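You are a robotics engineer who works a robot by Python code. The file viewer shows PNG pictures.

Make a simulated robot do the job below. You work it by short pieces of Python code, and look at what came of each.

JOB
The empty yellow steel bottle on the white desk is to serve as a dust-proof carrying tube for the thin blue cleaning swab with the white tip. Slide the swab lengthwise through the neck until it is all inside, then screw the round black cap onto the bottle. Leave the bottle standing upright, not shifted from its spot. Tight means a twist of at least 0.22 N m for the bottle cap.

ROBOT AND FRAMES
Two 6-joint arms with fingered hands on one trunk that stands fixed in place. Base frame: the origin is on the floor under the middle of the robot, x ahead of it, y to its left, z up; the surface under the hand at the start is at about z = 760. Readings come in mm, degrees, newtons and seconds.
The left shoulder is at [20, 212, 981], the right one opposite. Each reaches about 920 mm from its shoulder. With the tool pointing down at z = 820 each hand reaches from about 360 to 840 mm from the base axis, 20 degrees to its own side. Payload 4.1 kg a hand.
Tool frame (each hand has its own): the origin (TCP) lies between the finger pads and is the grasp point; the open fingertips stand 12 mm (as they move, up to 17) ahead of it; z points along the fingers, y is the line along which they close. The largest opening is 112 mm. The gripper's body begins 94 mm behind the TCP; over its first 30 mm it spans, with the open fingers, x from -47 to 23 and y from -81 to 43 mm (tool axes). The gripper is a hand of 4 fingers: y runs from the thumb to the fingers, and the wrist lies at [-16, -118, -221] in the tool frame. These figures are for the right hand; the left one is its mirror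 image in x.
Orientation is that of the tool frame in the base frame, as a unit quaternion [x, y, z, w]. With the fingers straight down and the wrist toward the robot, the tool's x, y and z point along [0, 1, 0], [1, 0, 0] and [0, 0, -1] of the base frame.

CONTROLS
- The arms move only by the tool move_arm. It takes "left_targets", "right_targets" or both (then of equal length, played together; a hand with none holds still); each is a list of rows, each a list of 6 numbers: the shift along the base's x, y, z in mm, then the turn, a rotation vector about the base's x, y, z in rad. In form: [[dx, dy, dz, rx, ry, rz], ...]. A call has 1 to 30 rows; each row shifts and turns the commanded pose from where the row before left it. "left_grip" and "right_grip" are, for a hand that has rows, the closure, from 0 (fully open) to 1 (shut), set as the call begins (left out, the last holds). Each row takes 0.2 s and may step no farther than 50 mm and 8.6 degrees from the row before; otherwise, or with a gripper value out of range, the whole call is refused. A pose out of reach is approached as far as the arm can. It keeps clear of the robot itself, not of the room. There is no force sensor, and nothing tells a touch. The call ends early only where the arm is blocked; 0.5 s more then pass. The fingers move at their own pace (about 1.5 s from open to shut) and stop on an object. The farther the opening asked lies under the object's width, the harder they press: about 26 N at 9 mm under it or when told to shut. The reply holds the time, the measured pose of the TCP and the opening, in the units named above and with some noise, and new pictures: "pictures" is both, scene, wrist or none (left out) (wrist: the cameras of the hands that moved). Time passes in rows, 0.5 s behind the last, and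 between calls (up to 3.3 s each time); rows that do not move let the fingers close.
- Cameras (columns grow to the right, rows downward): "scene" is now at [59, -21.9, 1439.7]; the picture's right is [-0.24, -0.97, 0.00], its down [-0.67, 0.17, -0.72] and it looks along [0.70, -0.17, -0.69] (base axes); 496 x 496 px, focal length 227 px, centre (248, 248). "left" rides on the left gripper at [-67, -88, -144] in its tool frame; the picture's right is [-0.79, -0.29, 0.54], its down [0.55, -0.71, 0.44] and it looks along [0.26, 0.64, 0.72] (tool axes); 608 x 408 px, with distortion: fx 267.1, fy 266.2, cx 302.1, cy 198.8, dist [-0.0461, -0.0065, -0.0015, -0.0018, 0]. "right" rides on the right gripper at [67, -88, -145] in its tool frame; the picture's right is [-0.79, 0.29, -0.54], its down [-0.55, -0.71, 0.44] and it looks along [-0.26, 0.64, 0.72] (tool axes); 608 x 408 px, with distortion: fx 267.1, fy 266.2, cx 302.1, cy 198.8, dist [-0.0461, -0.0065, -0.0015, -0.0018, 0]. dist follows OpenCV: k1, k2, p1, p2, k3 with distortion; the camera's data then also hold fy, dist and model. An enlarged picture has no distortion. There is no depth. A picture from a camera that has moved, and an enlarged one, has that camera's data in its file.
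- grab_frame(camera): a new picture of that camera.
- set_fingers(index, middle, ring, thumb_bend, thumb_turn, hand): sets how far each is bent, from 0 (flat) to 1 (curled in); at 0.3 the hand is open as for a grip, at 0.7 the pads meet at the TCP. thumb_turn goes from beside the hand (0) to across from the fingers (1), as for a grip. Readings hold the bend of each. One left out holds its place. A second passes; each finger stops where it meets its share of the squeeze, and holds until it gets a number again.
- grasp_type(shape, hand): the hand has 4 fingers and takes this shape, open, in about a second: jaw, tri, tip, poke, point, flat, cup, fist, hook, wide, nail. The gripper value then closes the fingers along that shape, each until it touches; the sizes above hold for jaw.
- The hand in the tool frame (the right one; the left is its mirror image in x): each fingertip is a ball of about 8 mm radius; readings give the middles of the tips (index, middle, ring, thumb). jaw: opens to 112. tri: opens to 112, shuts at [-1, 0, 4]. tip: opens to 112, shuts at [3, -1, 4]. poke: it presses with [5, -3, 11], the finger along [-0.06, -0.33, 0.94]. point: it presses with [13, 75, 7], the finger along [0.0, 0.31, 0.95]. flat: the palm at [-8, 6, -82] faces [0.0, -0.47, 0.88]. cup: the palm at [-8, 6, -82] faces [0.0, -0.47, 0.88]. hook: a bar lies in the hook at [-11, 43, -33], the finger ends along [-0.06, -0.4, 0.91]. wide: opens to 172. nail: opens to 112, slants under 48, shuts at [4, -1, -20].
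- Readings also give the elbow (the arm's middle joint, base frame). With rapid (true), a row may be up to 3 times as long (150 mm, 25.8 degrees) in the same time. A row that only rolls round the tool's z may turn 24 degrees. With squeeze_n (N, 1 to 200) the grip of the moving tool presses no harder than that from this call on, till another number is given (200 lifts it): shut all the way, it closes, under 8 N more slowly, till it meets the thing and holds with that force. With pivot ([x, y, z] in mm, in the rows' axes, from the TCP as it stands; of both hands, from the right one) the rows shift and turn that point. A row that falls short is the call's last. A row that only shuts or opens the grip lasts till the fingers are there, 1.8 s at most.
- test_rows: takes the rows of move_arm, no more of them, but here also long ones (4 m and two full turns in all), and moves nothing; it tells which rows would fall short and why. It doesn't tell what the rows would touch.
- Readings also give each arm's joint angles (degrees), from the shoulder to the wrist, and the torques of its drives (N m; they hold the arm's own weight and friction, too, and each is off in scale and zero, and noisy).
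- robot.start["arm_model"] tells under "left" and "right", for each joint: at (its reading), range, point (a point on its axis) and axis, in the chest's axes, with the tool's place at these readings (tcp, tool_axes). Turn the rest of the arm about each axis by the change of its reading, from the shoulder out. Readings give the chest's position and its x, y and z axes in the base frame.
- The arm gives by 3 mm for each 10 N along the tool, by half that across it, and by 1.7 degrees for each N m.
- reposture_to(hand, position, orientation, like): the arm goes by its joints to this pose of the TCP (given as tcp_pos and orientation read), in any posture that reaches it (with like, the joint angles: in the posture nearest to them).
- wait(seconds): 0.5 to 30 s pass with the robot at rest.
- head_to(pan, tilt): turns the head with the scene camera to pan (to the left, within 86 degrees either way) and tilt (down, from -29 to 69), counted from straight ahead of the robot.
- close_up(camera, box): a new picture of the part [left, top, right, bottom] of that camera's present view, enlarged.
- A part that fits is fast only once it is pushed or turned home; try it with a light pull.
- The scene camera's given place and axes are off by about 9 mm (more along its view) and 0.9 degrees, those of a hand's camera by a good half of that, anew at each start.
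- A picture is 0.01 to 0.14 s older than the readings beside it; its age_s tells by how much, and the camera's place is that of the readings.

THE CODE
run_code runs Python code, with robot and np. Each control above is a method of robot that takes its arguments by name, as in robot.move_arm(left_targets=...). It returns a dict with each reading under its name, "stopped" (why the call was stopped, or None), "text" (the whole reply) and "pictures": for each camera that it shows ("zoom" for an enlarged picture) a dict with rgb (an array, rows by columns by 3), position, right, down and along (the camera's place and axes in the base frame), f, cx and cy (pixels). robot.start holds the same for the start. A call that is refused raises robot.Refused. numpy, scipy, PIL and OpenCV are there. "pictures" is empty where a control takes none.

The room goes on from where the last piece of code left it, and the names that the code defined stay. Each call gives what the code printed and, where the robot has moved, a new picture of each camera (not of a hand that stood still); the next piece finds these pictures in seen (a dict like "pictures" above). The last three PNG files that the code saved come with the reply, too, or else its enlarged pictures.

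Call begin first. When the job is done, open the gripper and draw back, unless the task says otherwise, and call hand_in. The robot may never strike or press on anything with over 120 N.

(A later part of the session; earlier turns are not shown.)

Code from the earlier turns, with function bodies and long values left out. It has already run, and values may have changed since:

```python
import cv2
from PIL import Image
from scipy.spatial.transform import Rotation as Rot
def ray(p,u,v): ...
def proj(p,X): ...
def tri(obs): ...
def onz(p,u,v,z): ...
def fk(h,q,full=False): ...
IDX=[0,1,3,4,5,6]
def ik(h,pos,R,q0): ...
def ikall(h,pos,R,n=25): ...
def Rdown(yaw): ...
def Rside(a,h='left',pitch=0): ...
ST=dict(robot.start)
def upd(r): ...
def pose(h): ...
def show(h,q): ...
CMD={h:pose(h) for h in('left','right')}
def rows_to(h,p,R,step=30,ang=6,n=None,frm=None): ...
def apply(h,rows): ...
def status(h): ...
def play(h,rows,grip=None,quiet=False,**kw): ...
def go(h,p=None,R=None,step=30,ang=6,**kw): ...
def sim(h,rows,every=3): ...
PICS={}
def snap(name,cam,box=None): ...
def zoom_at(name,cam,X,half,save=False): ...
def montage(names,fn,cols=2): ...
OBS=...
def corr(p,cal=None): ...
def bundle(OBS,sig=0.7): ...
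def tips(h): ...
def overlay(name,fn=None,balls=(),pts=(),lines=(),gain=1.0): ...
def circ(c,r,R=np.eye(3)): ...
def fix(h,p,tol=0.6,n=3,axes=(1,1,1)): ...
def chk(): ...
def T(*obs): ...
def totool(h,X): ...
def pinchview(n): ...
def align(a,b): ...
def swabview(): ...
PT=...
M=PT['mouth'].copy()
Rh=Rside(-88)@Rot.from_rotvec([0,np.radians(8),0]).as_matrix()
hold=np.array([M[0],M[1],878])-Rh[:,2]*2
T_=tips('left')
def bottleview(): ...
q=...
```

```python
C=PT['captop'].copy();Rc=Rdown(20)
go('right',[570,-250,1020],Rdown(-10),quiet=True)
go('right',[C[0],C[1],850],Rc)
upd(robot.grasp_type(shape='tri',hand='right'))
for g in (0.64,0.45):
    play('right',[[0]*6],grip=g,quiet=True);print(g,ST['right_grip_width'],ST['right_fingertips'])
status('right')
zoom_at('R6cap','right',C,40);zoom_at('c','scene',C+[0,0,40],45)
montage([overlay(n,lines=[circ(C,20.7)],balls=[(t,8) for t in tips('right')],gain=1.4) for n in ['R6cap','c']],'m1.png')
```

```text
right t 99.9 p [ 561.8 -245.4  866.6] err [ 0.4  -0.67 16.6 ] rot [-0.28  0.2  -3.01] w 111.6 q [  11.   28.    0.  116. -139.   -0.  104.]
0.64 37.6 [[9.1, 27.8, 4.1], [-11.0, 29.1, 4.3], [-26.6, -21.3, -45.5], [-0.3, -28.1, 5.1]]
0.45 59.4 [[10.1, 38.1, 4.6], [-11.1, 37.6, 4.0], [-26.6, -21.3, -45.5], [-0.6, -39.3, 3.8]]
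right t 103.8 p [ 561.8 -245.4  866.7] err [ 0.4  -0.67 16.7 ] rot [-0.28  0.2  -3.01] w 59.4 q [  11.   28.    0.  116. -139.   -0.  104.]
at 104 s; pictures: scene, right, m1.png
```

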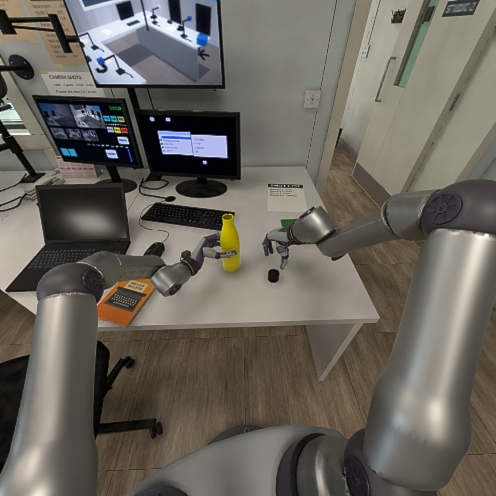

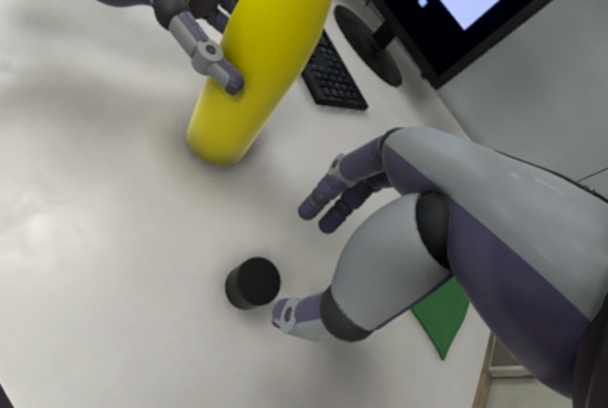

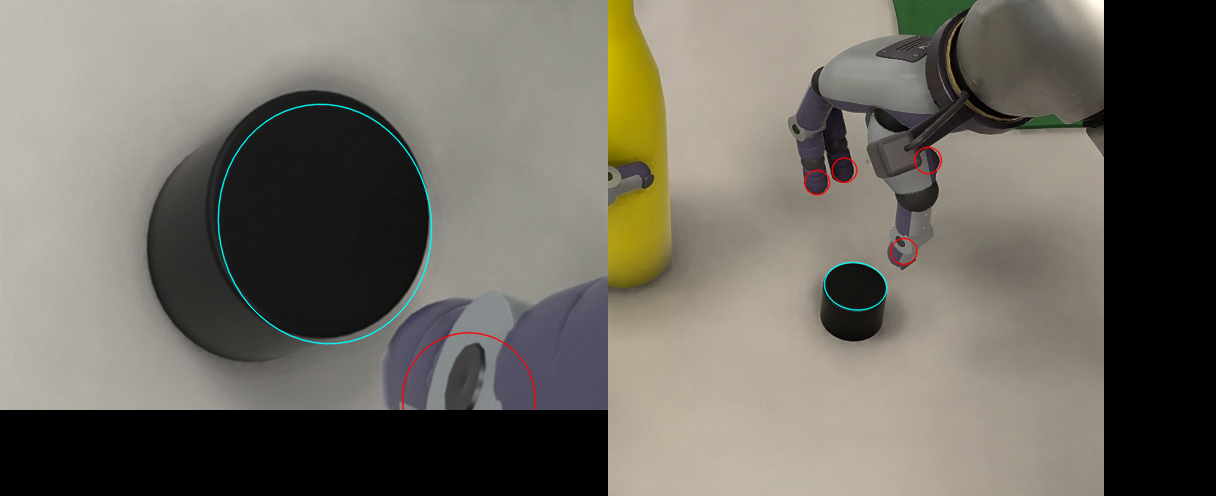

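```python
OBS['captop']+=[('R6cap',317.5,214)]
p,R=pose('right');CMD['right']=(p,Rdown(17))
pa=np.array([570,-250,1020.]);ra=rows_to('right',pa,Rdown(-10),step=15)
rb=rows_to('right',[560,-255,1000],Rdown(55),frm=(pa,Rdown(-10)))
rc=rows_to('right',[C[0],C[1],782],Rdown(55),frm=(np.array([560,-255,1000.]),Rdown(55)))
sim('right',ra+rb+rc,1)
print(robot.test_rows(right_targets=[[float(x) for x in r] for r in ra+rb+rc])['text'])
```

```text
0 [ 563. -246.  881.] e0.0  q [   8.   26.    0.  119. -115.    3.   85.] elbow [ 213. -346. 1269.] wrist [ 452. -291. 1102.]
1 [ 563. -246.  895.] e0.0  q [  4.  25.   0. 119. -98.   6.  73.] elbow [ 206. -336. 1278.] wrist [ 451. -287. 1116.]
2 [ 564. -247.  909.] e0.0  q [  2.  24.   0. 119. -87.   9.  66.] elbow [ 200. -329. 1285.] wrist [ 450. -283. 1130.]
3 [ 565. -247.  922.] e0.0  q [ -1.  23.   0. 118. -79.  12.  61.] elbow [ 194. -323. 1290.] wrist [ 450. -278. 1144.]
4 [ 566. -247.  936.] e0.0  q [ -3.  22.   0. 116. -73.  16.  59.] elbow [ 189. -318. 1295.] wrist [ 449. -274. 1158.]
5 [ 566. -248.  950.] e0.0  q [ -5.  21.   0. 115. -69.  19.  58.] elbow [ 184. -314. 1299.] wrist [ 449. -269. 1172.]
6 [ 567. -248.  964.] e0.0  q [ -6.  20.   0. 113. -66.  22.  57.] elbow [ 180. -311. 1302.] wrist [ 449. -264. 1186.]
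7 [ 568. -249.  978.] e0.0  q [ -8.  20.   0. 112. -63.  25.  57.] elbow [ 176. -308. 1305.] wrist [ 449. -260. 1200.]
8 [ 569. -249.  992.] e0.0  q [ -9.  19.   0. 110. -61.  28.  57.] elbow [ 172. -305. 1308.] wrist [ 449. -255. 1214.]
9 [ 569. -250. 1006.] e0.0  q [-11.  19.   0. 108. -59.  32.  58.] elbow [ 170. -302. 1310.] wrist [ 450. -250. 1227.]
10 [ 570. -250. 1020.] e0.0  q [-12.  19.   0. 106. -58.  35.  58.] elbow [ 168. -299. 1311.] wrist [ 451. -246. 1241.]
11 [ 569. -250. 1018.] e0.0  q [-11.  18.   0. 105. -53.  32.  48.] elbow [ 166. -302. 1311.] wrist [ 450. -258. 1240.]
12 [ 568. -251. 1016.] e0.0  q [-10.  18.   0. 104. -45.  30.  36.] elbow [ 166. -304. 1310.] wrist [ 451. -271. 1238.]
13 [ 567. -251. 1015.] e0.0  q [ -9.  18.   0. 102. -36.  30.  22.] elbow [ 168. -306. 1309.] wrist [ 452. -284. 1236.]
14 [ 566. -252. 1013.] e0.0  q [ -8.  19.   0.  99. -27.  30.   8.] elbow [ 171. -307. 1307.] wrist [ 455. -296. 1234.]
15 [ 565. -252. 1011.] e0.0  q [ -7.  20.   0.  95. -17.  32.  -7.] elbow [ 176. -309. 1304.] wrist [ 460. -307. 1232.]
16 [ 565. -253. 1009.] e0.0  q [ -6.  21.   0.  91.  -9.  36. -20.] elbow [ 183. -310. 1301.] wrist [ 465. -318. 1231.]
17 [ 564. -253. 1007.] e0.0  q [ -5.  22.   0.  88.  -2.  39. -31.] elbow [ 190. -312. 1297.] wrist [ 471. -329. 1229.]
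18 [ 563. -254. 1005.] e0.0  q [ -4.  23.   0.  84.   3.  44. -41.] elbow [ 198. -314. 1292.] wrist [ 479. -338. 1227.]
19 [ 562. -254. 1004.] e0.0  q [ -2.  25.   0.  81.   7.  49. -49.] elbow [ 206. -315. 1286.] wrist [ 487. -347. 1225.]
20 [ 561. -255. 1002.] e0.0  q [ -1.  26.   0.  77.  10.  54. -56.] elbow [ 216. -317. 1279.] wrist [ 496. -355. 1223.]
21 [ 560. -255. 1000.] e0.0  q [ -0.  28.   0.  73.  13.  59. -63.] elbow [ 226. -317. 1272.] wrist [ 506. -361. 1221.]
22 [ 560. -254.  973.] e0.0  q [  1.  29.   0.  77.  14.  55. -65.] elbow [ 230. -319. 1268.] wrist [ 506. -360. 1194.]
23 [ 560. -252.  945.] e0.0  q [  2.  30.   0.  80.  15.  51. -68.] elbow [ 237. -321. 1262.] wrist [ 506. -359. 1167.]
24 [ 561. -251.  918.] e0.0  q [  3.  32.   0.  82.  16.  47. -70.] elbow [ 245. -323. 1255.] wrist [ 506. -357. 1140.]
25 [ 561. -250.  891.] e0.0  q [  4.  34.   0.  84.  18.  44. -73.] elbow [ 254. -325. 1247.] wrist [ 507. -356. 1112.]
26 [ 561. -249.  864.] e0.0  q [  5.  36.   0.  86.  19.  41. -76.] elbow [ 264. -327. 1237.] wrist [ 507. -355. 1085.]
27 [ 561. -247.  836.] e0.0  q [  6.  38.   0.  87.  21.  38. -79.] elbow [ 275. -328. 1225.] wrist [ 507. -354. 1058.]
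28 [ 561. -246.  809.] e0.0  q [  7.  41.   0.  87.  23.  35. -82.] elbow [ 286. -330. 1212.] wrist [ 507. -352. 1031.]
29 [ 561. -245.  782.] e0.0  q [  8.  43.   0.  87.  25.  33. -86.] elbow [ 297. -331. 1198.] wrist [ 507. -351. 1003.]
every row is in reach
right fingertips at the last pose, as now bent (base frame): [[575.0, -207.0, 777.0], [592.0, -219.0, 778.0], [572.0, -276.0, 827.0], [539.0, -276.0, 778.0]]
at 104 s; pictures: scene
```

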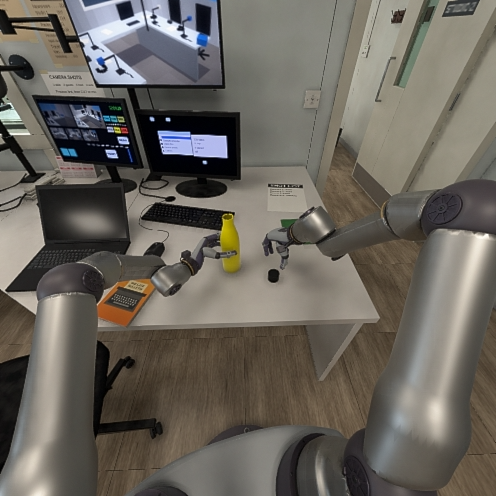

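```python
r=play('right',rows_to('right',[565,-247,922],Rdown(7),step=5));print(r['text'][:300])
if abs(ST['right_joint angles'][5]-12)<6:
    go('right',pa,Rdown(-10),step=15)
    go('right',[560,-255,1000],Rdown(55))
    go('right',[C[0],C[1],850],Rdown(55),step=20)
    zoom_at('R7cap','right',C,45);zoom_at('c','scene',C+[0,0,40],45);zoom_at('L7cap','left',C,36)
    montage([overlay(n,lines=[circ(C,21)],balls=[(t,8) for t in tips('right')],gain=1.4) for n in ['R7cap','c','L7cap']],'m1.png')
```

```text
right t 106.5 p [ 565.6 -244.5  921.8] err [ 0.6  2.5 -0.2] rot [ 0.06  0.41 -0.03] w 59.5 q [ -1.  23.   0. 118. -78.  13.  61.]
time: 106.5
left_tcp_pos: [656.0, -107.0, 877.1]
left_orientation: [0.522, 0.544, -0.455, 0.474]
left_grip_width: 56.0
left_shape: jaw
left_bend: [0.51, 0.5, 0.5, 0.51, 1.0]
left_fingertips: [[-9.4, 33.5, 4.5], [10.6, 34.3, 3.7], [32.3, 35.9, -0.7], [0.2, -40.5, 2.0]]
left_joint angles: [-4.2, 66.5,
right t 108.3 p [ 571.2 -248.2 1019.2] err [ 1.2  1.8 -0.8] rot [0.28 0.38 0.27] w 59.5 q [-12.  19.   0. 106. -57.  35.  58.]
right t 110.9 p [ 560.4 -254.  1000.4] err [0.4 1.  0.4] rot [-0.47  0.03 -0.17] w 59.5 q [ -1.  28.   0.  74.  12.  58. -62.]
right t 113.0 p [ 563.5 -246.3  849.7] err [ 2.1  -1.57 -0.3 ] rot [-0.47  0.03 -0.17] w 59.5 q [  5.  37.   0.  86.  20.  39. -77.]
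at 113 s; pictures: scene, right, m1.png
```

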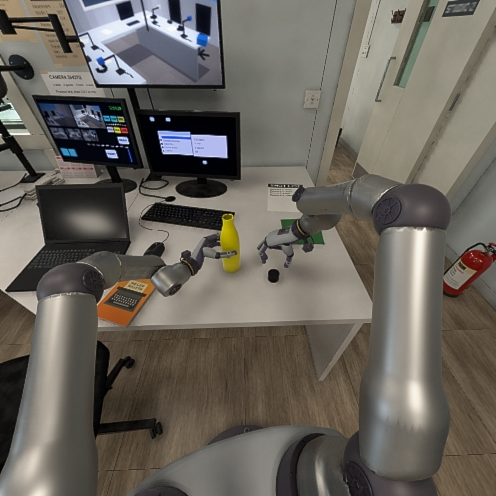

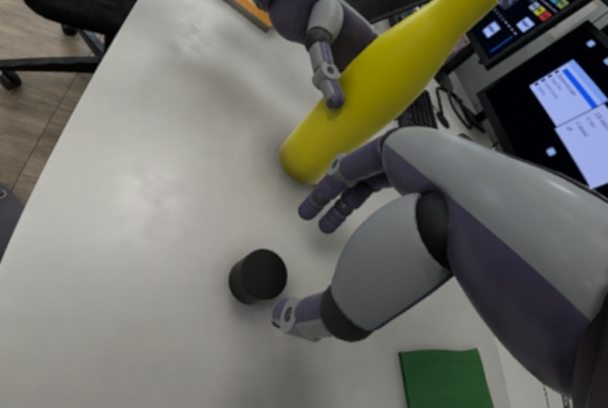

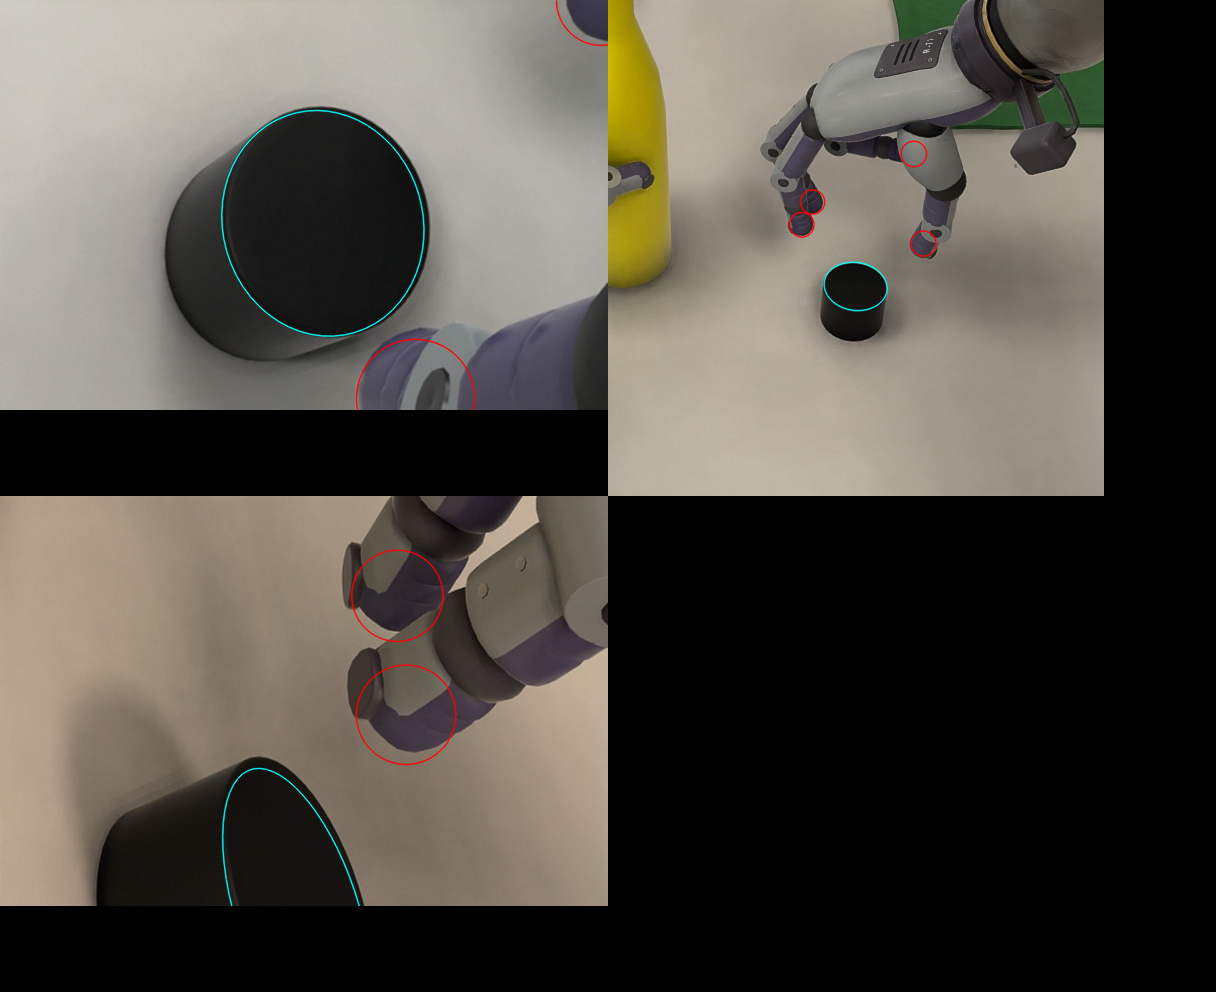

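```python
Rc=Rdown(55);tc=np.array([C[0],C[1],0])-Rc@np.array([-0.5,0,0]);tc[2]=782
go('right',tc+[-1.5,1,0],step=12);fix('right',tc,tol=1.2,n=2)
play('right',[[0]*6],grip=1.0,squeeze_n=5);upd(robot.wait(seconds=1));print(ST['right_grip_width'],ST['right_fingertips'])
play('right',[[0]*6],grip=1.0,squeeze_n=12);upd(robot.wait(seconds=0.5));print(ST['right_grip_width'],ST['right_fingertips'])
zoom_at('a','right',C-[0,0,12],70);zoom_at('c','scene',C,25);zoom_at('b','left',C,36)
montage([overlay(n,lines=[circ(C,21.3)],gain=1.5) for n in 'acb'],'m1.png')
```

```text
right t 114.7 p [ 560.2 -241.3  783.6] err [0.71 2.14 1.6 ] rot [-0.47  0.03 -0.17] w 59.5 q [  7.  43.   0.  89.  25.  32. -85.]
right t 115.4 p [ 560.7 -244.7  780.9] err [0.42 1.88 0.5 ] rot [-0.47  0.03 -0.17] w 59.5 q [  8.  43.   0.  88.  25.  32. -86.]
right t 116.9 p [ 560.7 -244.6  781. ] err [0.42 1.98 0.6 ] rot [-0.47  0.03 -0.17] w 35.2 q [  8.  43.   0.  88.  25.  32. -86.]
35.3 [[8.7, 25.1, 5.0], [-10.7, 25.3, 4.5], [-27.8, -24.2, -61.3], [0.0, -27.9, 4.1]]
right t 118.6 p [ 560.7 -244.6  781. ] err [0.42 1.98 0.6 ] rot [-0.47  0.03 -0.17] w 35.2 q [  8.  43.   0.  88.  25.  32. -86.]
35.2 [[8.7, 25.1, 5.0], [-11.0, 23.5, 4.4], [-28.1, -24.3, -63.1], [0.6, -28.4, 2.8]]
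at 119 s; pictures: scene, right, m1.png
```

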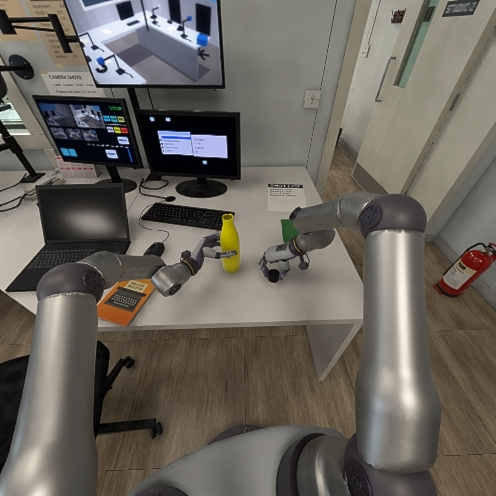

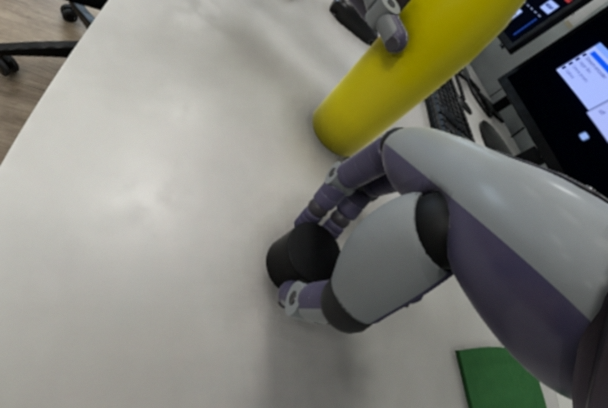

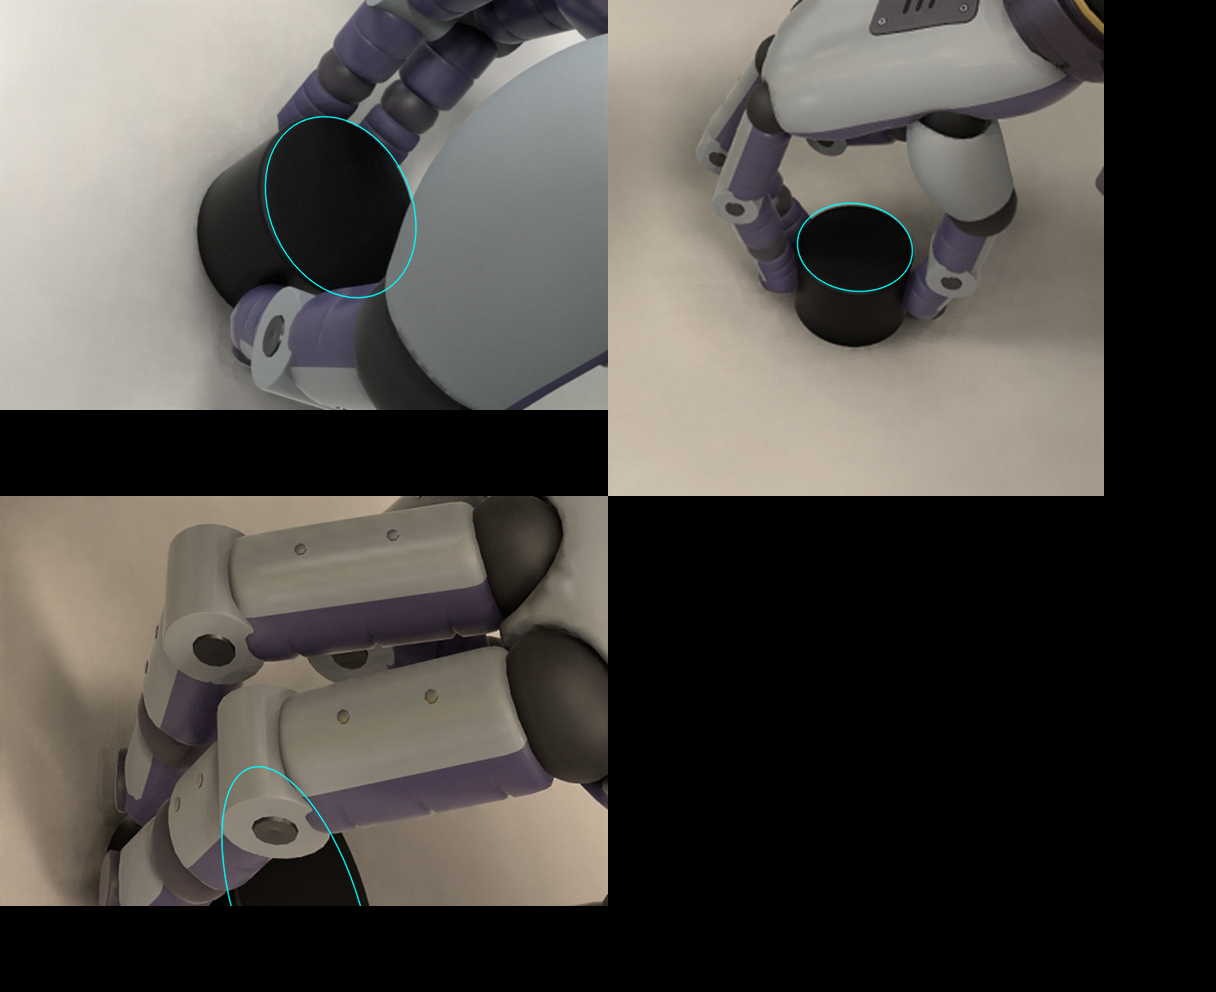

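```python
capT=totool('right',C);print(capT)
go('right',CMD['right'][0]+[0,0,30],step=8,quiet=True)
go('right',[565,-240,1055],Rdown(45),step=25)
R45=Rdown(45);t0=np.array([M[0],M[1],0])-R45@np.array([capT[0],capT[1],0]);t0[2]=1055
rr=rows_to('right',t0,R45,step=18);sim('right',rr,3);play('right',rr)
t0[2]=1040;go('right',t0,step=5);print(ST['right_fingertips'])
def capview(save=True):
    p,R=pose('right');ct=p+R@capT;cb=p+R@(capT+[0,0,31.5]);print('cap top',ct,'bottom',cb)
    zoom_at('a','left',M+[0,0,10],75);zoom_at('c','scene',M+[0,0,10],21);zoom_at('b','right',M+[0,0,10],70)
    if save: montage([overlay(n,lines=[circ(M,17.3),circ(ct,21.3,R),circ(cb,21.3,R)],gain=1.5) for n in 'acb'],'m1.png')
capview()
```

```text
[ -0.69   0.23 -10.7 ]
right t 122.9 p [ 569.2 -238.1 1055.3] err [4.2 1.9 0.3] rot [-0.21  0.09 -0.18] w 35.2 q [ -6.  25.   0.  72.   5.  58. -45.]
0 [ 574. -226. 1055.] e0.0  q [ -7.  26.   0.  70.   5.  57. -44.] elbow [ 214. -297. 1287.] wrist [ 502. -322. 1276.]
3 [ 601. -186. 1055.] e0.0  q [-11.  32.   0.  64.   3.  58. -39.] elbow [ 239. -273. 1275.] wrist [ 529. -281. 1276.]
6 [ 627. -145. 1055.] e0.0  q [-15.  38.   0.  56.   1.  60. -35.] elbow [ 266. -245. 1257.] wrist [ 555. -240. 1276.]
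9 [ 654. -104. 1055.] e0.0  q [-18.  46.   0.  44.  -1.  64. -32.] elbow [ 296. -209. 1230.] wrist [ 582. -199. 1276.]
right t 125.4 p [ 654.8 -101.6 1057.2] err [0.84 2.58 2.2 ] rot [-0.32  0.13  0.08] w 34.3 q [-18.  46.   0.  44.  -1.  65. -32.]
right t 126.7 p [ 655.9 -101.9 1040.4] err [1.94 2.28 0.4 ] rot [-0.32  0.13  0.08] w 34.3 q [-17.  45.   0.  48.  -1.  61. -32.]
[[8.7, 25.1, 5.0], [-11.0, 23.5, 4.4], [-28.1, -24.3, -63.1], [0.6, -28.4, 2.8]]
cap top [ 656.57 -102.17 1051.1 ] bottom [ 656.5  -102.34 1019.6 ]
at 127 s; pictures: scene, right, m1.png
```

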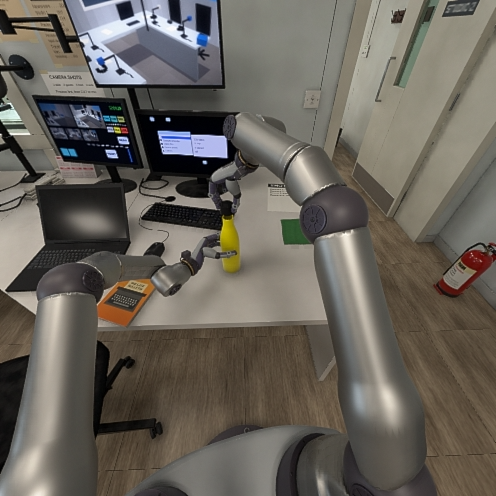

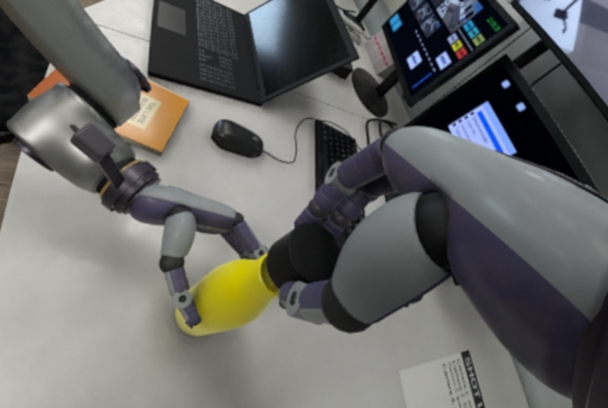

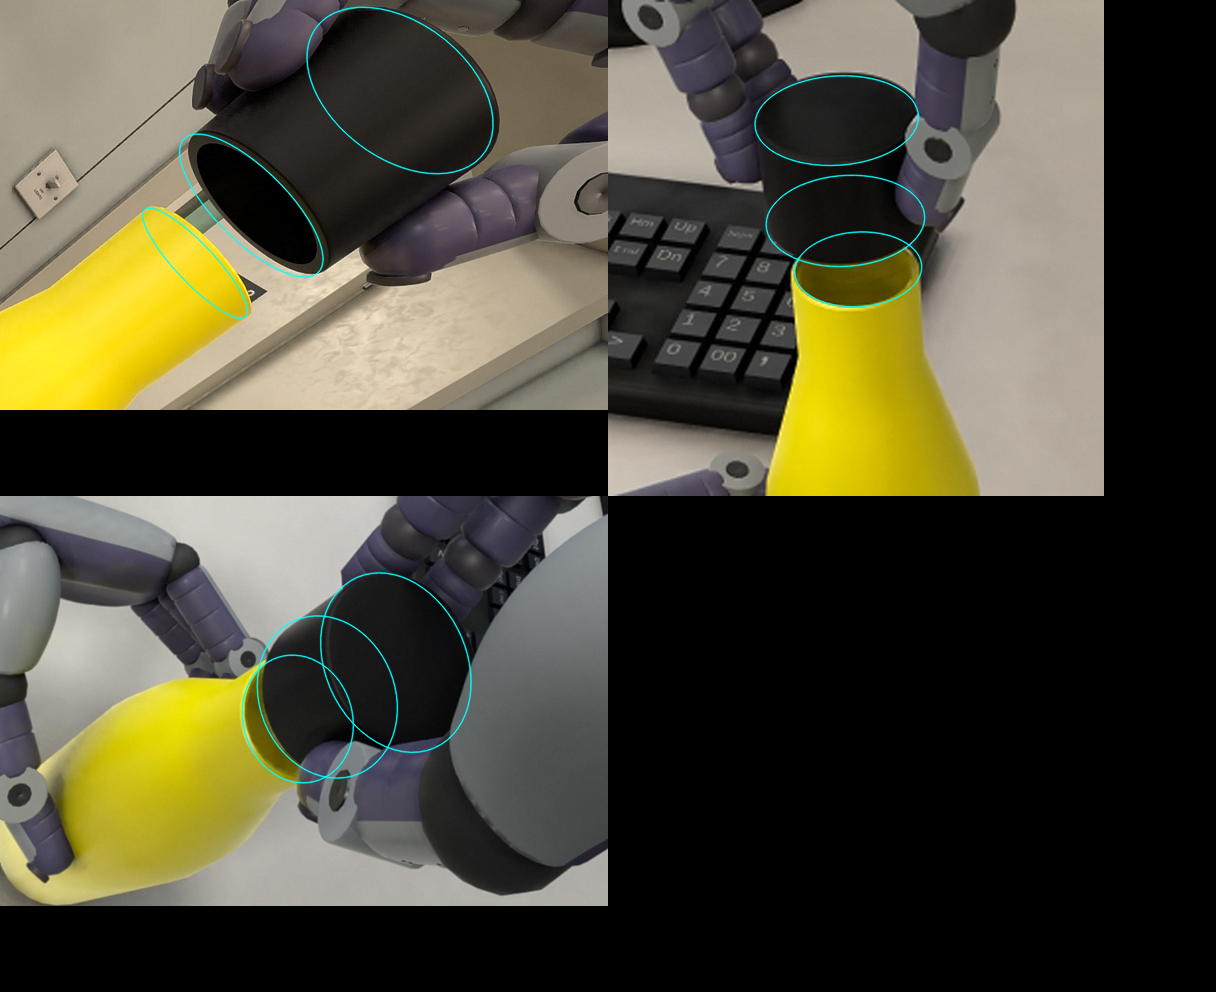

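```python
def rect(name,center,W=70,H=90,s=7):
    # picture warped on to the upright plane through center that faces the camera; s px per mm
    p=corr(PICS[name]);v=np.array(center,float)-p['position'];v[2]=0;v/=np.linalg.norm(v);r=np.array([v[1],-v[0],0])
    xs=(np.arange(W*s)+.5)/s-W/2;zs=H/2-(np.arange(H*s)+.5)/s
    X=np.array(center)+xs[None,:,None]*r+zs[:,None,None]*np.array([0,0,1.])
    uv=proj(p,X.reshape(-1,3)).reshape(H*s,W*s,2).astype(np.float32)-0.5
    return cv2.remap(p['rgb'],uv[...,0],uv[...,1],cv2.INTER_LINEAR),r,xs,zs+center[2]
def rectview(names,center,fn,gain=1.6,**k):
    out=[];res={}
    for n in names:
        im,r,xs,zs=rect(n,center,**k);res[n]=(im,r,xs,zs);im=np.clip(255*(im/255*gain)**0.8,0,255).astype(np.uint8).copy()
        for x in(-21.3,-17.3,0,17.3,21.3):
            j=int(np.argmin(abs(xs-x)));im[::6,j]=(255,0,0)
        for z in range(960,1100,10):
            if zs.min()<z<zs.max():
                i=int(np.argmin(abs(zs-z)));im[i,:25]=(0,255,255);cv2.putText(im,str(z),(0,i-2),0,0.4,(0,255,255))
        out.append(im)
    Image.fromarray(np.hstack(out)).save(fn);return res
RV=rectview('ac',M+[0,0,12],'m1.png')
for n in RV: print(n,RV[n][1])
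```

```text
a [-0.8  -0.59  0.  ]
c [-0.14 -0.99  0.  ]
at 127 s; pictures: m1.png
```

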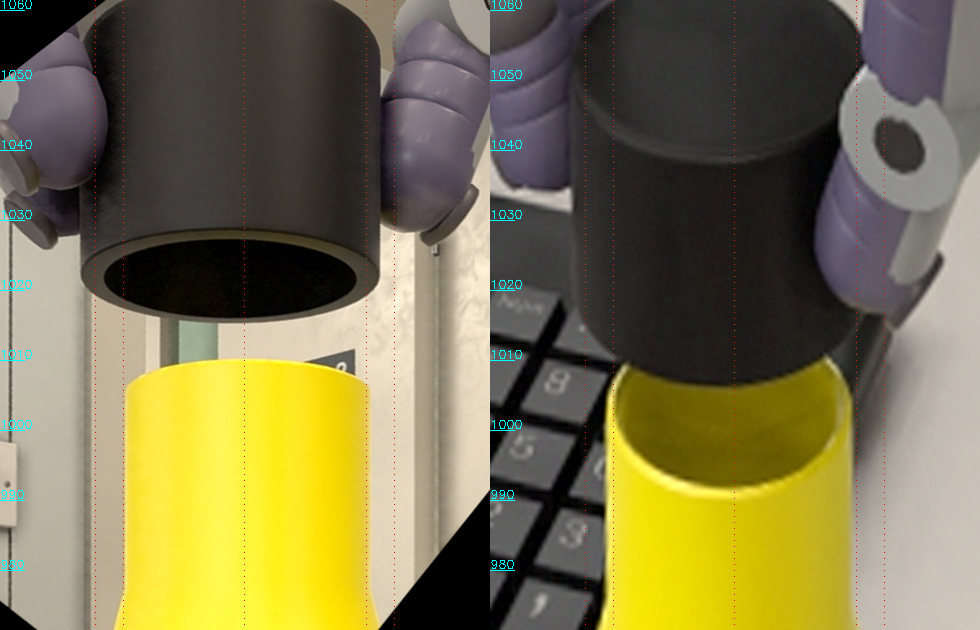

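```python
tgt=np.array([653.4,-102.8,1028.])
e=tgt-pose('right')[0];go('right',CMD['right'][0]+e,step=4)
def look(z=5):
    zoom_at('a','left',M+[0,0,z],75);zoom_at('c','scene',M+[0,0,z+5],21)
    return rectview('ac',M+[0,0,z+5],'m1.png')
RV=look()
```

```text
right t 128.0 p [ 654.4 -103.3 1027.5] err [ 2.94  1.78 -0.1 ] rot [-0.32  0.13  0.08] w 34.2 q [-17.  44.   0.  52.  -0.  58. -33.]
at 128 s; pictures: scene, right, m1.png
```

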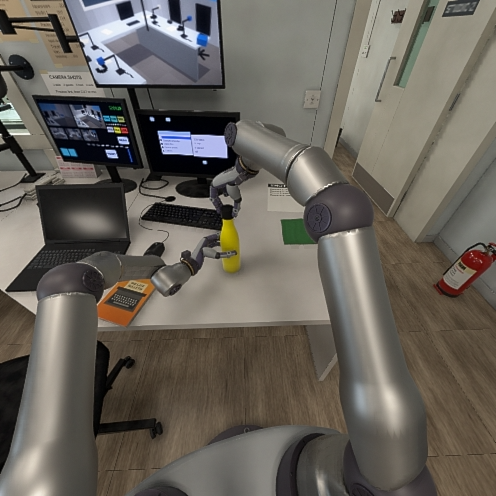

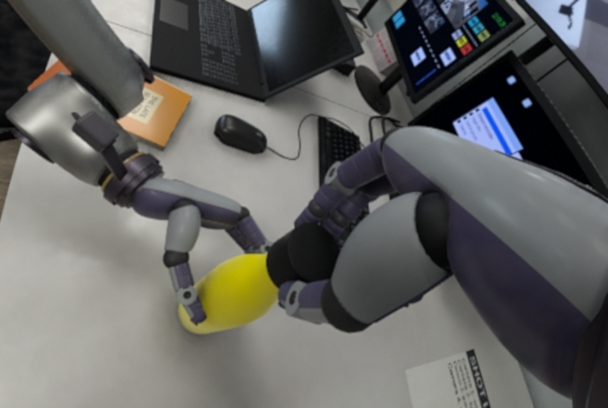

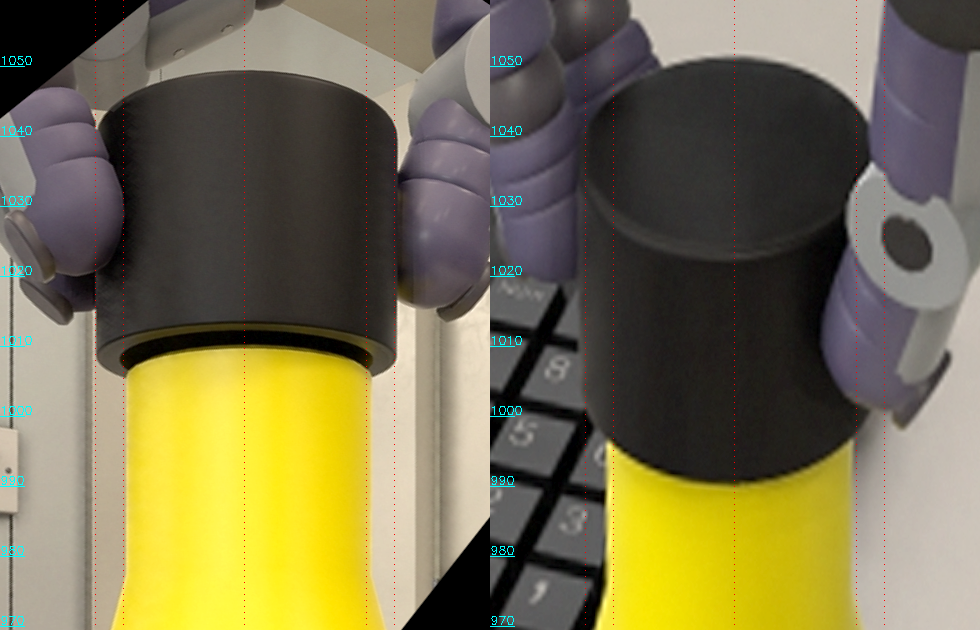

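```python
def logline(tag=''):
    p,R=pose('right');print(tag,'p',p,'err',p-CMD['right'][0],'rot',np.degrees(Rot.from_matrix(R@CMD['right'][1].T).as_rotvec()),'tq',np.array(ST['right_joint torques'])[IDX],'L',pose('left')[0],np.array(ST['left_joint torques'])[IDX])
logline()
for k in range(4):
    play('right',[[-0.1,0,-1,0,0,0]]*2,quiet=True);logline(k)
    if pose('right')[0][2]-CMD['right'][0][2]>2.5: break
RV=look(0)
```

```text
p [ 654.4 -103.3 1027.5] err [ 2.94  1.78 -0.1 ] rot [-0.32  0.13  0.08] tq [ -6.72 -19.81  -6.8   -0.33  -0.87   0.13] L [ 656.  -107.   877.1] [ -7.14 -21.79  -4.6    1.01   1.34  -0.14]
0 p [ 653.4 -102.8 1026.3] err [2.14 2.28 0.7 ] rot [-0.21  0.09  0.08] tq [ -6.68 -19.28  -6.96  -0.36  -0.75   0.12] L [ 656. -107.  877.] [ -7.01 -21.29  -4.93   0.99   1.46  -0.09]
1 p [ 652.5 -103.7 1023.4] err [ 1.44  1.38 -0.2 ] rot [-0.21  0.09  0.08] tq [ -6.42 -19.32  -6.72  -0.36  -0.59   0.12] L [ 656. -107.  877.] [ -6.93 -21.6   -4.71   1.09   1.37  -0.11]
2 p [ 651.7 -103.7 1021.7] err [0.84 1.38 0.1 ] rot [-0.21  0.09  0.08] tq [ -6.59 -19.31  -7.06  -0.35  -0.66   0.12] L [ 656. -107.  877.] [ -6.96 -21.59  -4.66   1.17   1.38  -0.14]
3 p [ 652.2 -102.5 1019.8] err [1.54 2.58 0.2 ] rot [-0.21  0.09  0.08] tq [ -6.59 -19.3   -6.86  -0.34  -0.64   0.13] L [ 656. -107.  877.] [ -7.14 -21.97  -4.67   1.11   1.37  -0.1 ]
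at 132 s; pictures: scene, right, m1.png
```

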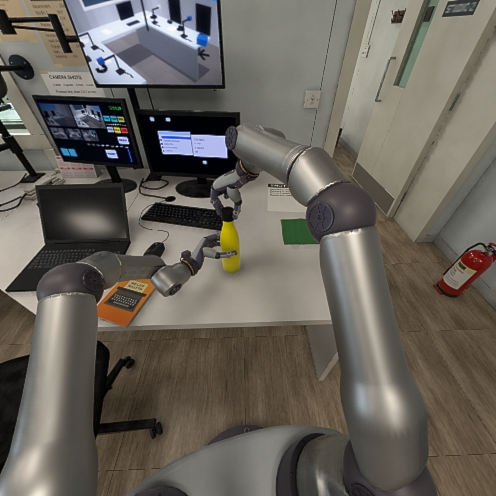

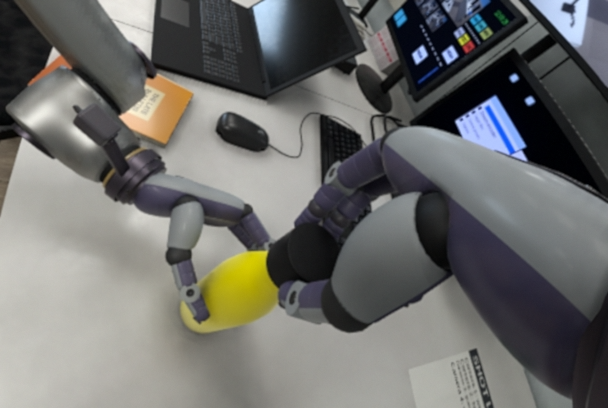

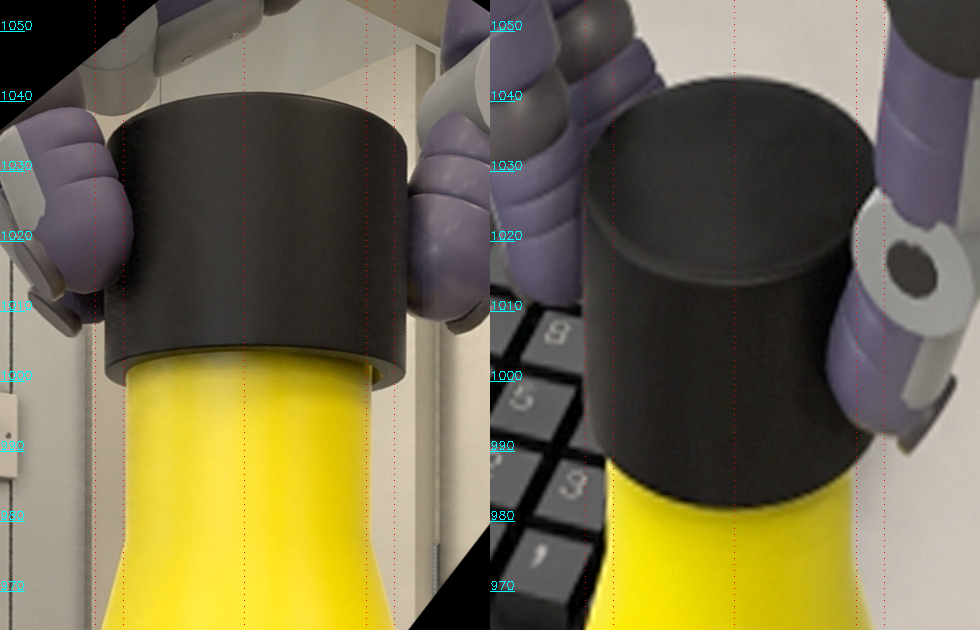

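```python
play('right',[[1.2,0.0,-1,0,0,0]],quiet=True);logline()
for k in range(12):
    play('right',[[0,0,-1,0,0,0]]*2,quiet=True);logline(k)
    if pose('right')[0][2]-CMD['right'][0][2]>2.0 or ST['right_joint torques'][1]>-16.5: break
RV=look(-5)
```

```text
p [ 654.1 -104.9 1019.8] err [2.24 0.18 1.2 ] rot [-0.21  0.09  0.08] tq [ -6.2  -19.35  -7.17  -0.57  -0.7    0.07] L [ 656.1 -107.2  877. ] [ -6.84 -21.9   -4.66   0.97   1.35  -0.09]
0 p [ 653.8 -103.4 1017. ] err [1.94 1.68 0.4 ] rot [-0.32  0.13  0.08] tq [ -6.28 -19.75  -7.05  -0.48  -0.78   0.1 ] L [ 656. -107.  877.] [ -7.14 -21.73  -4.79   0.97   1.44  -0.07]
1 p [ 653.3 -104.1 1015.2] err [1.44 0.98 0.6 ] rot [-0.21  0.09  0.08] tq [ -6.49 -19.58  -6.94  -0.45  -0.8    0.1 ] L [ 656. -107.  877.] [ -7.22 -22.03  -4.57   1.     1.37  -0.12]
2 p [ 653.  -102.6 1013.6] err [1.14 2.48 1.  ] rot [-0.32  0.13  0.08] tq [ -6.92 -19.5   -7.23  -0.32  -0.73   0.11] L [ 656. -107.  877.] [ -7.27 -21.37  -4.9    0.98   1.48  -0.07]
3 p [ 652.9 -103.8 1010.6] err [ 1.04  1.28 -0.  ] rot [-0.21  0.09  0.08] tq [ -6.76 -19.83  -6.97  -0.34  -0.76   0.14] L [ 656.  -106.9  877. ] [ -7.12 -21.83  -4.61   1.01   1.39  -0.11]
4 p [ 652.3 -105.  1009.3] err [0.44 0.08 0.7 ] rot [-0.21  0.09  0.08] tq [ -6.27 -19.79  -6.85  -0.49  -0.63   0.09] L [ 656.  -107.1  877. ] [ -7.1  -21.85  -4.54   1.1    1.38  -0.15]
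5 p [ 652.5 -103.9 1007.7] err [0.64 1.18 1.1 ] rot [-0.32  0.13  0.08] tq [ -6.66 -19.55  -6.75  -0.32  -0.85   0.1 ] L [ 656.  -106.9  877. ] [ -7.18 -21.66  -4.51   1.04   1.42  -0.12]
6 p [ 652.5 -103.4 1005.9] err [0.64 1.68 1.3 ] rot [-0.32  0.13  0.08] tq [ -6.97 -19.4   -7.03  -0.26  -0.58   0.14] L [ 655.9 -106.9  877.1] [ -7.09 -21.56  -4.92   1.11   1.41  -0.1 ]
7 p [ 652.9 -102.7 1004.4] err [1.04 2.38 1.8 ] rot [-0.21  0.09  0.08] tq [ -6.68 -19.19  -6.55  -0.31  -0.58   0.13] L [ 656.  -106.9  877. ] [ -7.18 -21.99  -4.73   1.05   1.36  -0.09]
8 p [ 653.4 -103.4  999.8] err [ 1.54  1.68 -0.8 ] rot [-0.32  0.13  0.08] tq [ -6.65 -19.65  -6.87  -0.38  -0.81   0.14] L [ 656.1 -106.9  877. ] [ -7.26 -21.67  -4.8    0.98   1.44  -0.09]
9 p [ 653.6 -103.  1000.8] err [1.74 2.08 2.2 ] rot [-0.21  0.09  0.08] tq [ -6.49 -19.27  -7.02  -0.53  -0.64   0.11] L [ 656.1 -106.8  877. ] [ -7.27 -21.86  -4.44   1.03   1.38  -0.15]
at 141 s; pictures: scene, right, m1.png
```

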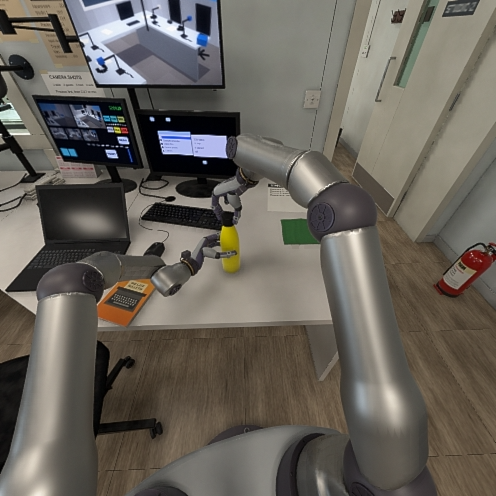

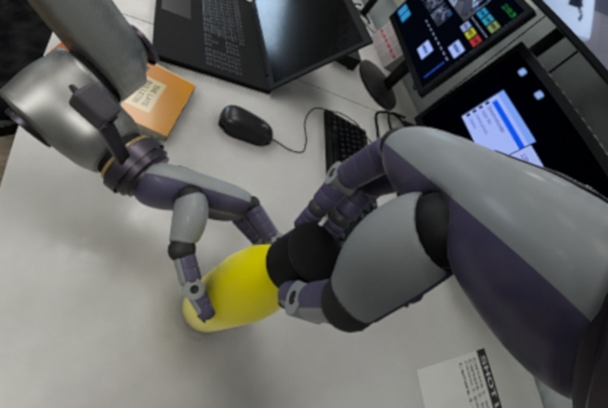

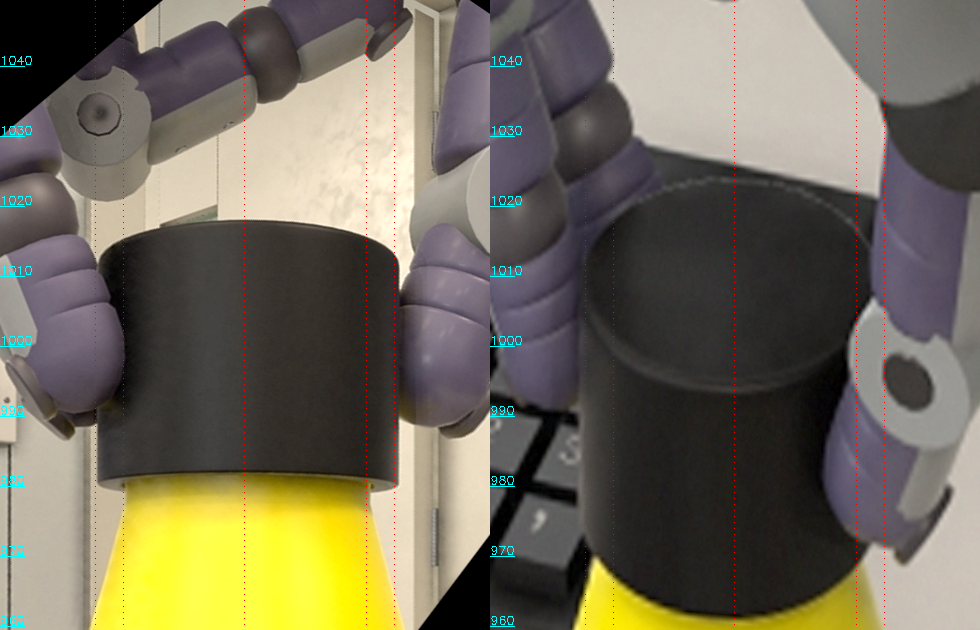

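```python
for k in range(6):
    play('right',[[0,0,-1,0,0,0]],quiet=True);logline(k)
    if pose('right')[0][2]-CMD['right'][0][2]>3.2 or ST['right_joint torques'][1]>-17.5: break
print(ST['right_fingertips']);RV=look(-5)
```

```text
0 p [ 653.5 -103.5 1000.4] err [1.64 1.58 2.8 ] rot [-0.15 -0.06  0.08] tq [ -5.99 -18.19  -6.22  -0.71  -0.53   0.07] L [ 656.  -107.1  877.1] [ -6.95 -21.94  -4.38   1.03   1.32  -0.11]
1 p [ 653.6 -104.3  999.1] err [1.74 0.78 2.5 ] rot [-0.26 -0.02  0.08] tq [ -5.07 -17.15  -5.65  -0.68  -0.34   0.05] L [ 656.  -106.9  877.1] [ -7.14 -21.66  -4.71   1.05   1.43  -0.11]
[[8.0, 25.1, 3.6], [-11.0, 23.5, 4.4], [-28.1, -24.3, -63.1], [0.5, -28.3, 3.0]]
at 143 s; pictures: scene, m1.png
```

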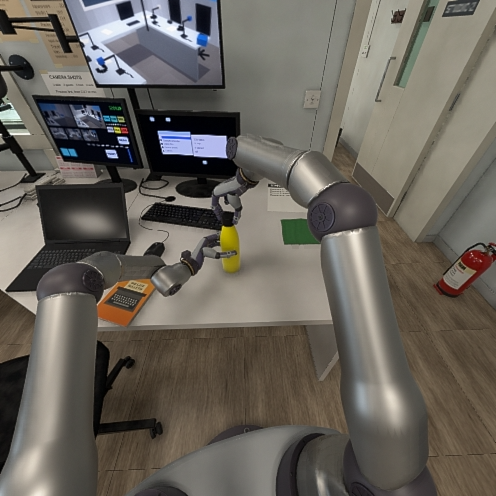

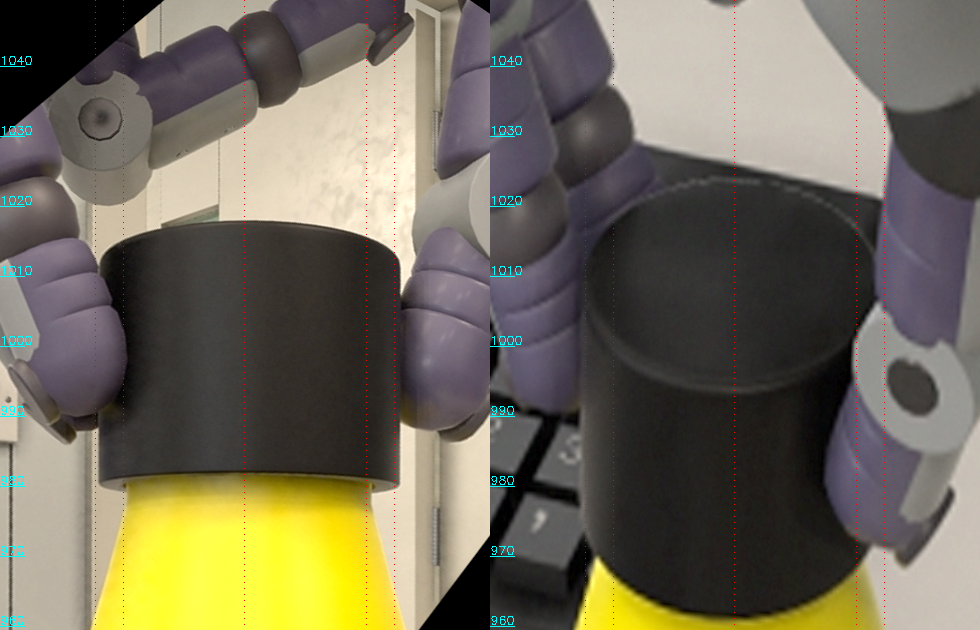

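```python
p,R=pose('right');A=(p+R@capT)[:2];print(A)
def yawof(R): return np.degrees(np.arctan2(R[1,1],R[0,1]))
def capheight():
    z=zoom_at('a','left',M+[0,0,-5],75);im,r,xs,zs=rect('a',M+[0,0,0],W=60,H=80,s=8)
    im=im.astype(float);Y=(im[...,0]+im[...,1])/2-im[...,2]
    col=Y[:,abs(xs-0.5)<6].mean(1);G=im[:,abs(xs-0.5)<6].mean((1,2))
    i=np.where((col>25)&(zs<1000))[0][0]
    row=im[np.argmin(abs(zs-968))];yy=np.where((row[:,0]+row[:,1])/2-row[:,2]>50)[0]
    return round(zs[i],2),round((xs[yy.min()]+xs[yy.max()])/2,2)
LOG=[]
def rec(tag):
    p,R=pose('right');d=dict(tag=tag,p=p,R=R,cmd=CMD['right'],q=np.array(ST['right_joint angles']),tq=np.array(ST['right_joint torques']),ql=np.array(ST['left_joint angles']),tl=np.array(ST['left_joint torques']),tips=np.array(ST['right_fingertips']),h=capheight());d['pic']=PICS['a'];LOG.append(d)
    print(tag,'yaw %.1f/%.1f'%(yawof(R),yawof(CMD['right'][1])),'cap',(p+R@capT)[:2]-A,'z %.1f/%.1f'%(p[2],CMD['right'][0][2]),'tq',d['tq'][IDX],'L',d['tl'][IDX],'h',d['h'],'w',ST['right_grip_width'])
def turn(deg,dz=0,g=0.6,rate=5):
    p,R=pose('right');e=A-(p+R@capT)[:2];cp,cR=CMD['right'];n=int(np.ceil(abs(deg)/rate))
    rv=np.array([0,0,np.radians(deg)]);R2=Rot.from_rotvec(rv).as_matrix()@cR
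    p2=cp+cR@capT-R2@capT+np.r_[g*e,dz]
    play('right',rows_to('right',p2,R2,n=n),quiet=True)
rec('s1')
for k in range(6):
    turn(-15,dz=-0.1);rec('s1')
RV=look(-5)
```

```text
[ 654.25 -104.58]
s1 yaw 45.1/45.0 cap [0. 0.] z 999.1/996.6 tq [ -5.07 -17.15  -5.65  -0.68  -0.34   0.05] L [ -7.14 -21.66  -4.71   1.05   1.43  -0.11] h (np.float64(981.67), np.float64(0.5)) w 35.3
s1 yaw 30.4/30.0 cap [-0.76  2.93] z 998.5/996.5 tq [ -5.32 -17.14  -5.86  -0.52  -0.55   0.08] L [ -7.19 -22.18  -4.36   1.13   1.41  -0.13] h (np.float64(981.42), np.float64(0.38)) w 35.2
s1 yaw 15.4/15.0 cap [-0.43  1.06] z 998.5/996.4 tq [ -4.75 -16.75  -5.72  -0.96  -0.39   0.14] L [ -6.76 -22.02  -4.7    1.21   1.35  -0.11] h (np.float64(981.17), np.float64(0.62)) w 35.2
s1 yaw 0.0/-0.0 cap [-0.23  1.19] z 998.5/996.3 tq [ -4.97 -16.08  -6.18  -0.96  -0.22   0.13] L [ -7.13 -22.07  -4.74   1.16   1.38  -0.11] h (np.float64(981.04), np.float64(0.31)) w 34.4
s1 yaw -15.0/-15.0 cap [ 1.09 -0.73] z 998.6/996.2 tq [ -3.93 -15.43  -5.74  -1.05   0.2    0.05] L [ -6.62 -21.7   -4.72   0.95   1.42  -0.08] h (np.float64(980.92), np.float64(0.5)) w 34.4
s1 yaw -29.7/-30.0 cap [-0.13 -0.15] z 997.7/996.1 tq [ -4.26 -17.69  -5.6   -0.98   0.24   0.08] L [ -6.31 -21.8   -4.77   1.27   1.23  -0.12] h (np.float64(980.79), np.float64(1.06)) w 34.4
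s1 yaw -44.7/-45.0 cap [-0.35 -0.71] z 998.3/996.0 tq [ -4.6  -18.32  -5.61  -1.32   0.48   0.13] L [ -5.95 -21.82  -4.48   1.13   1.3   -0.13] h (np.float64(980.17), np.float64(0.44)) w 34.0
at 150 s; pictures: scene, right, m1.png
```

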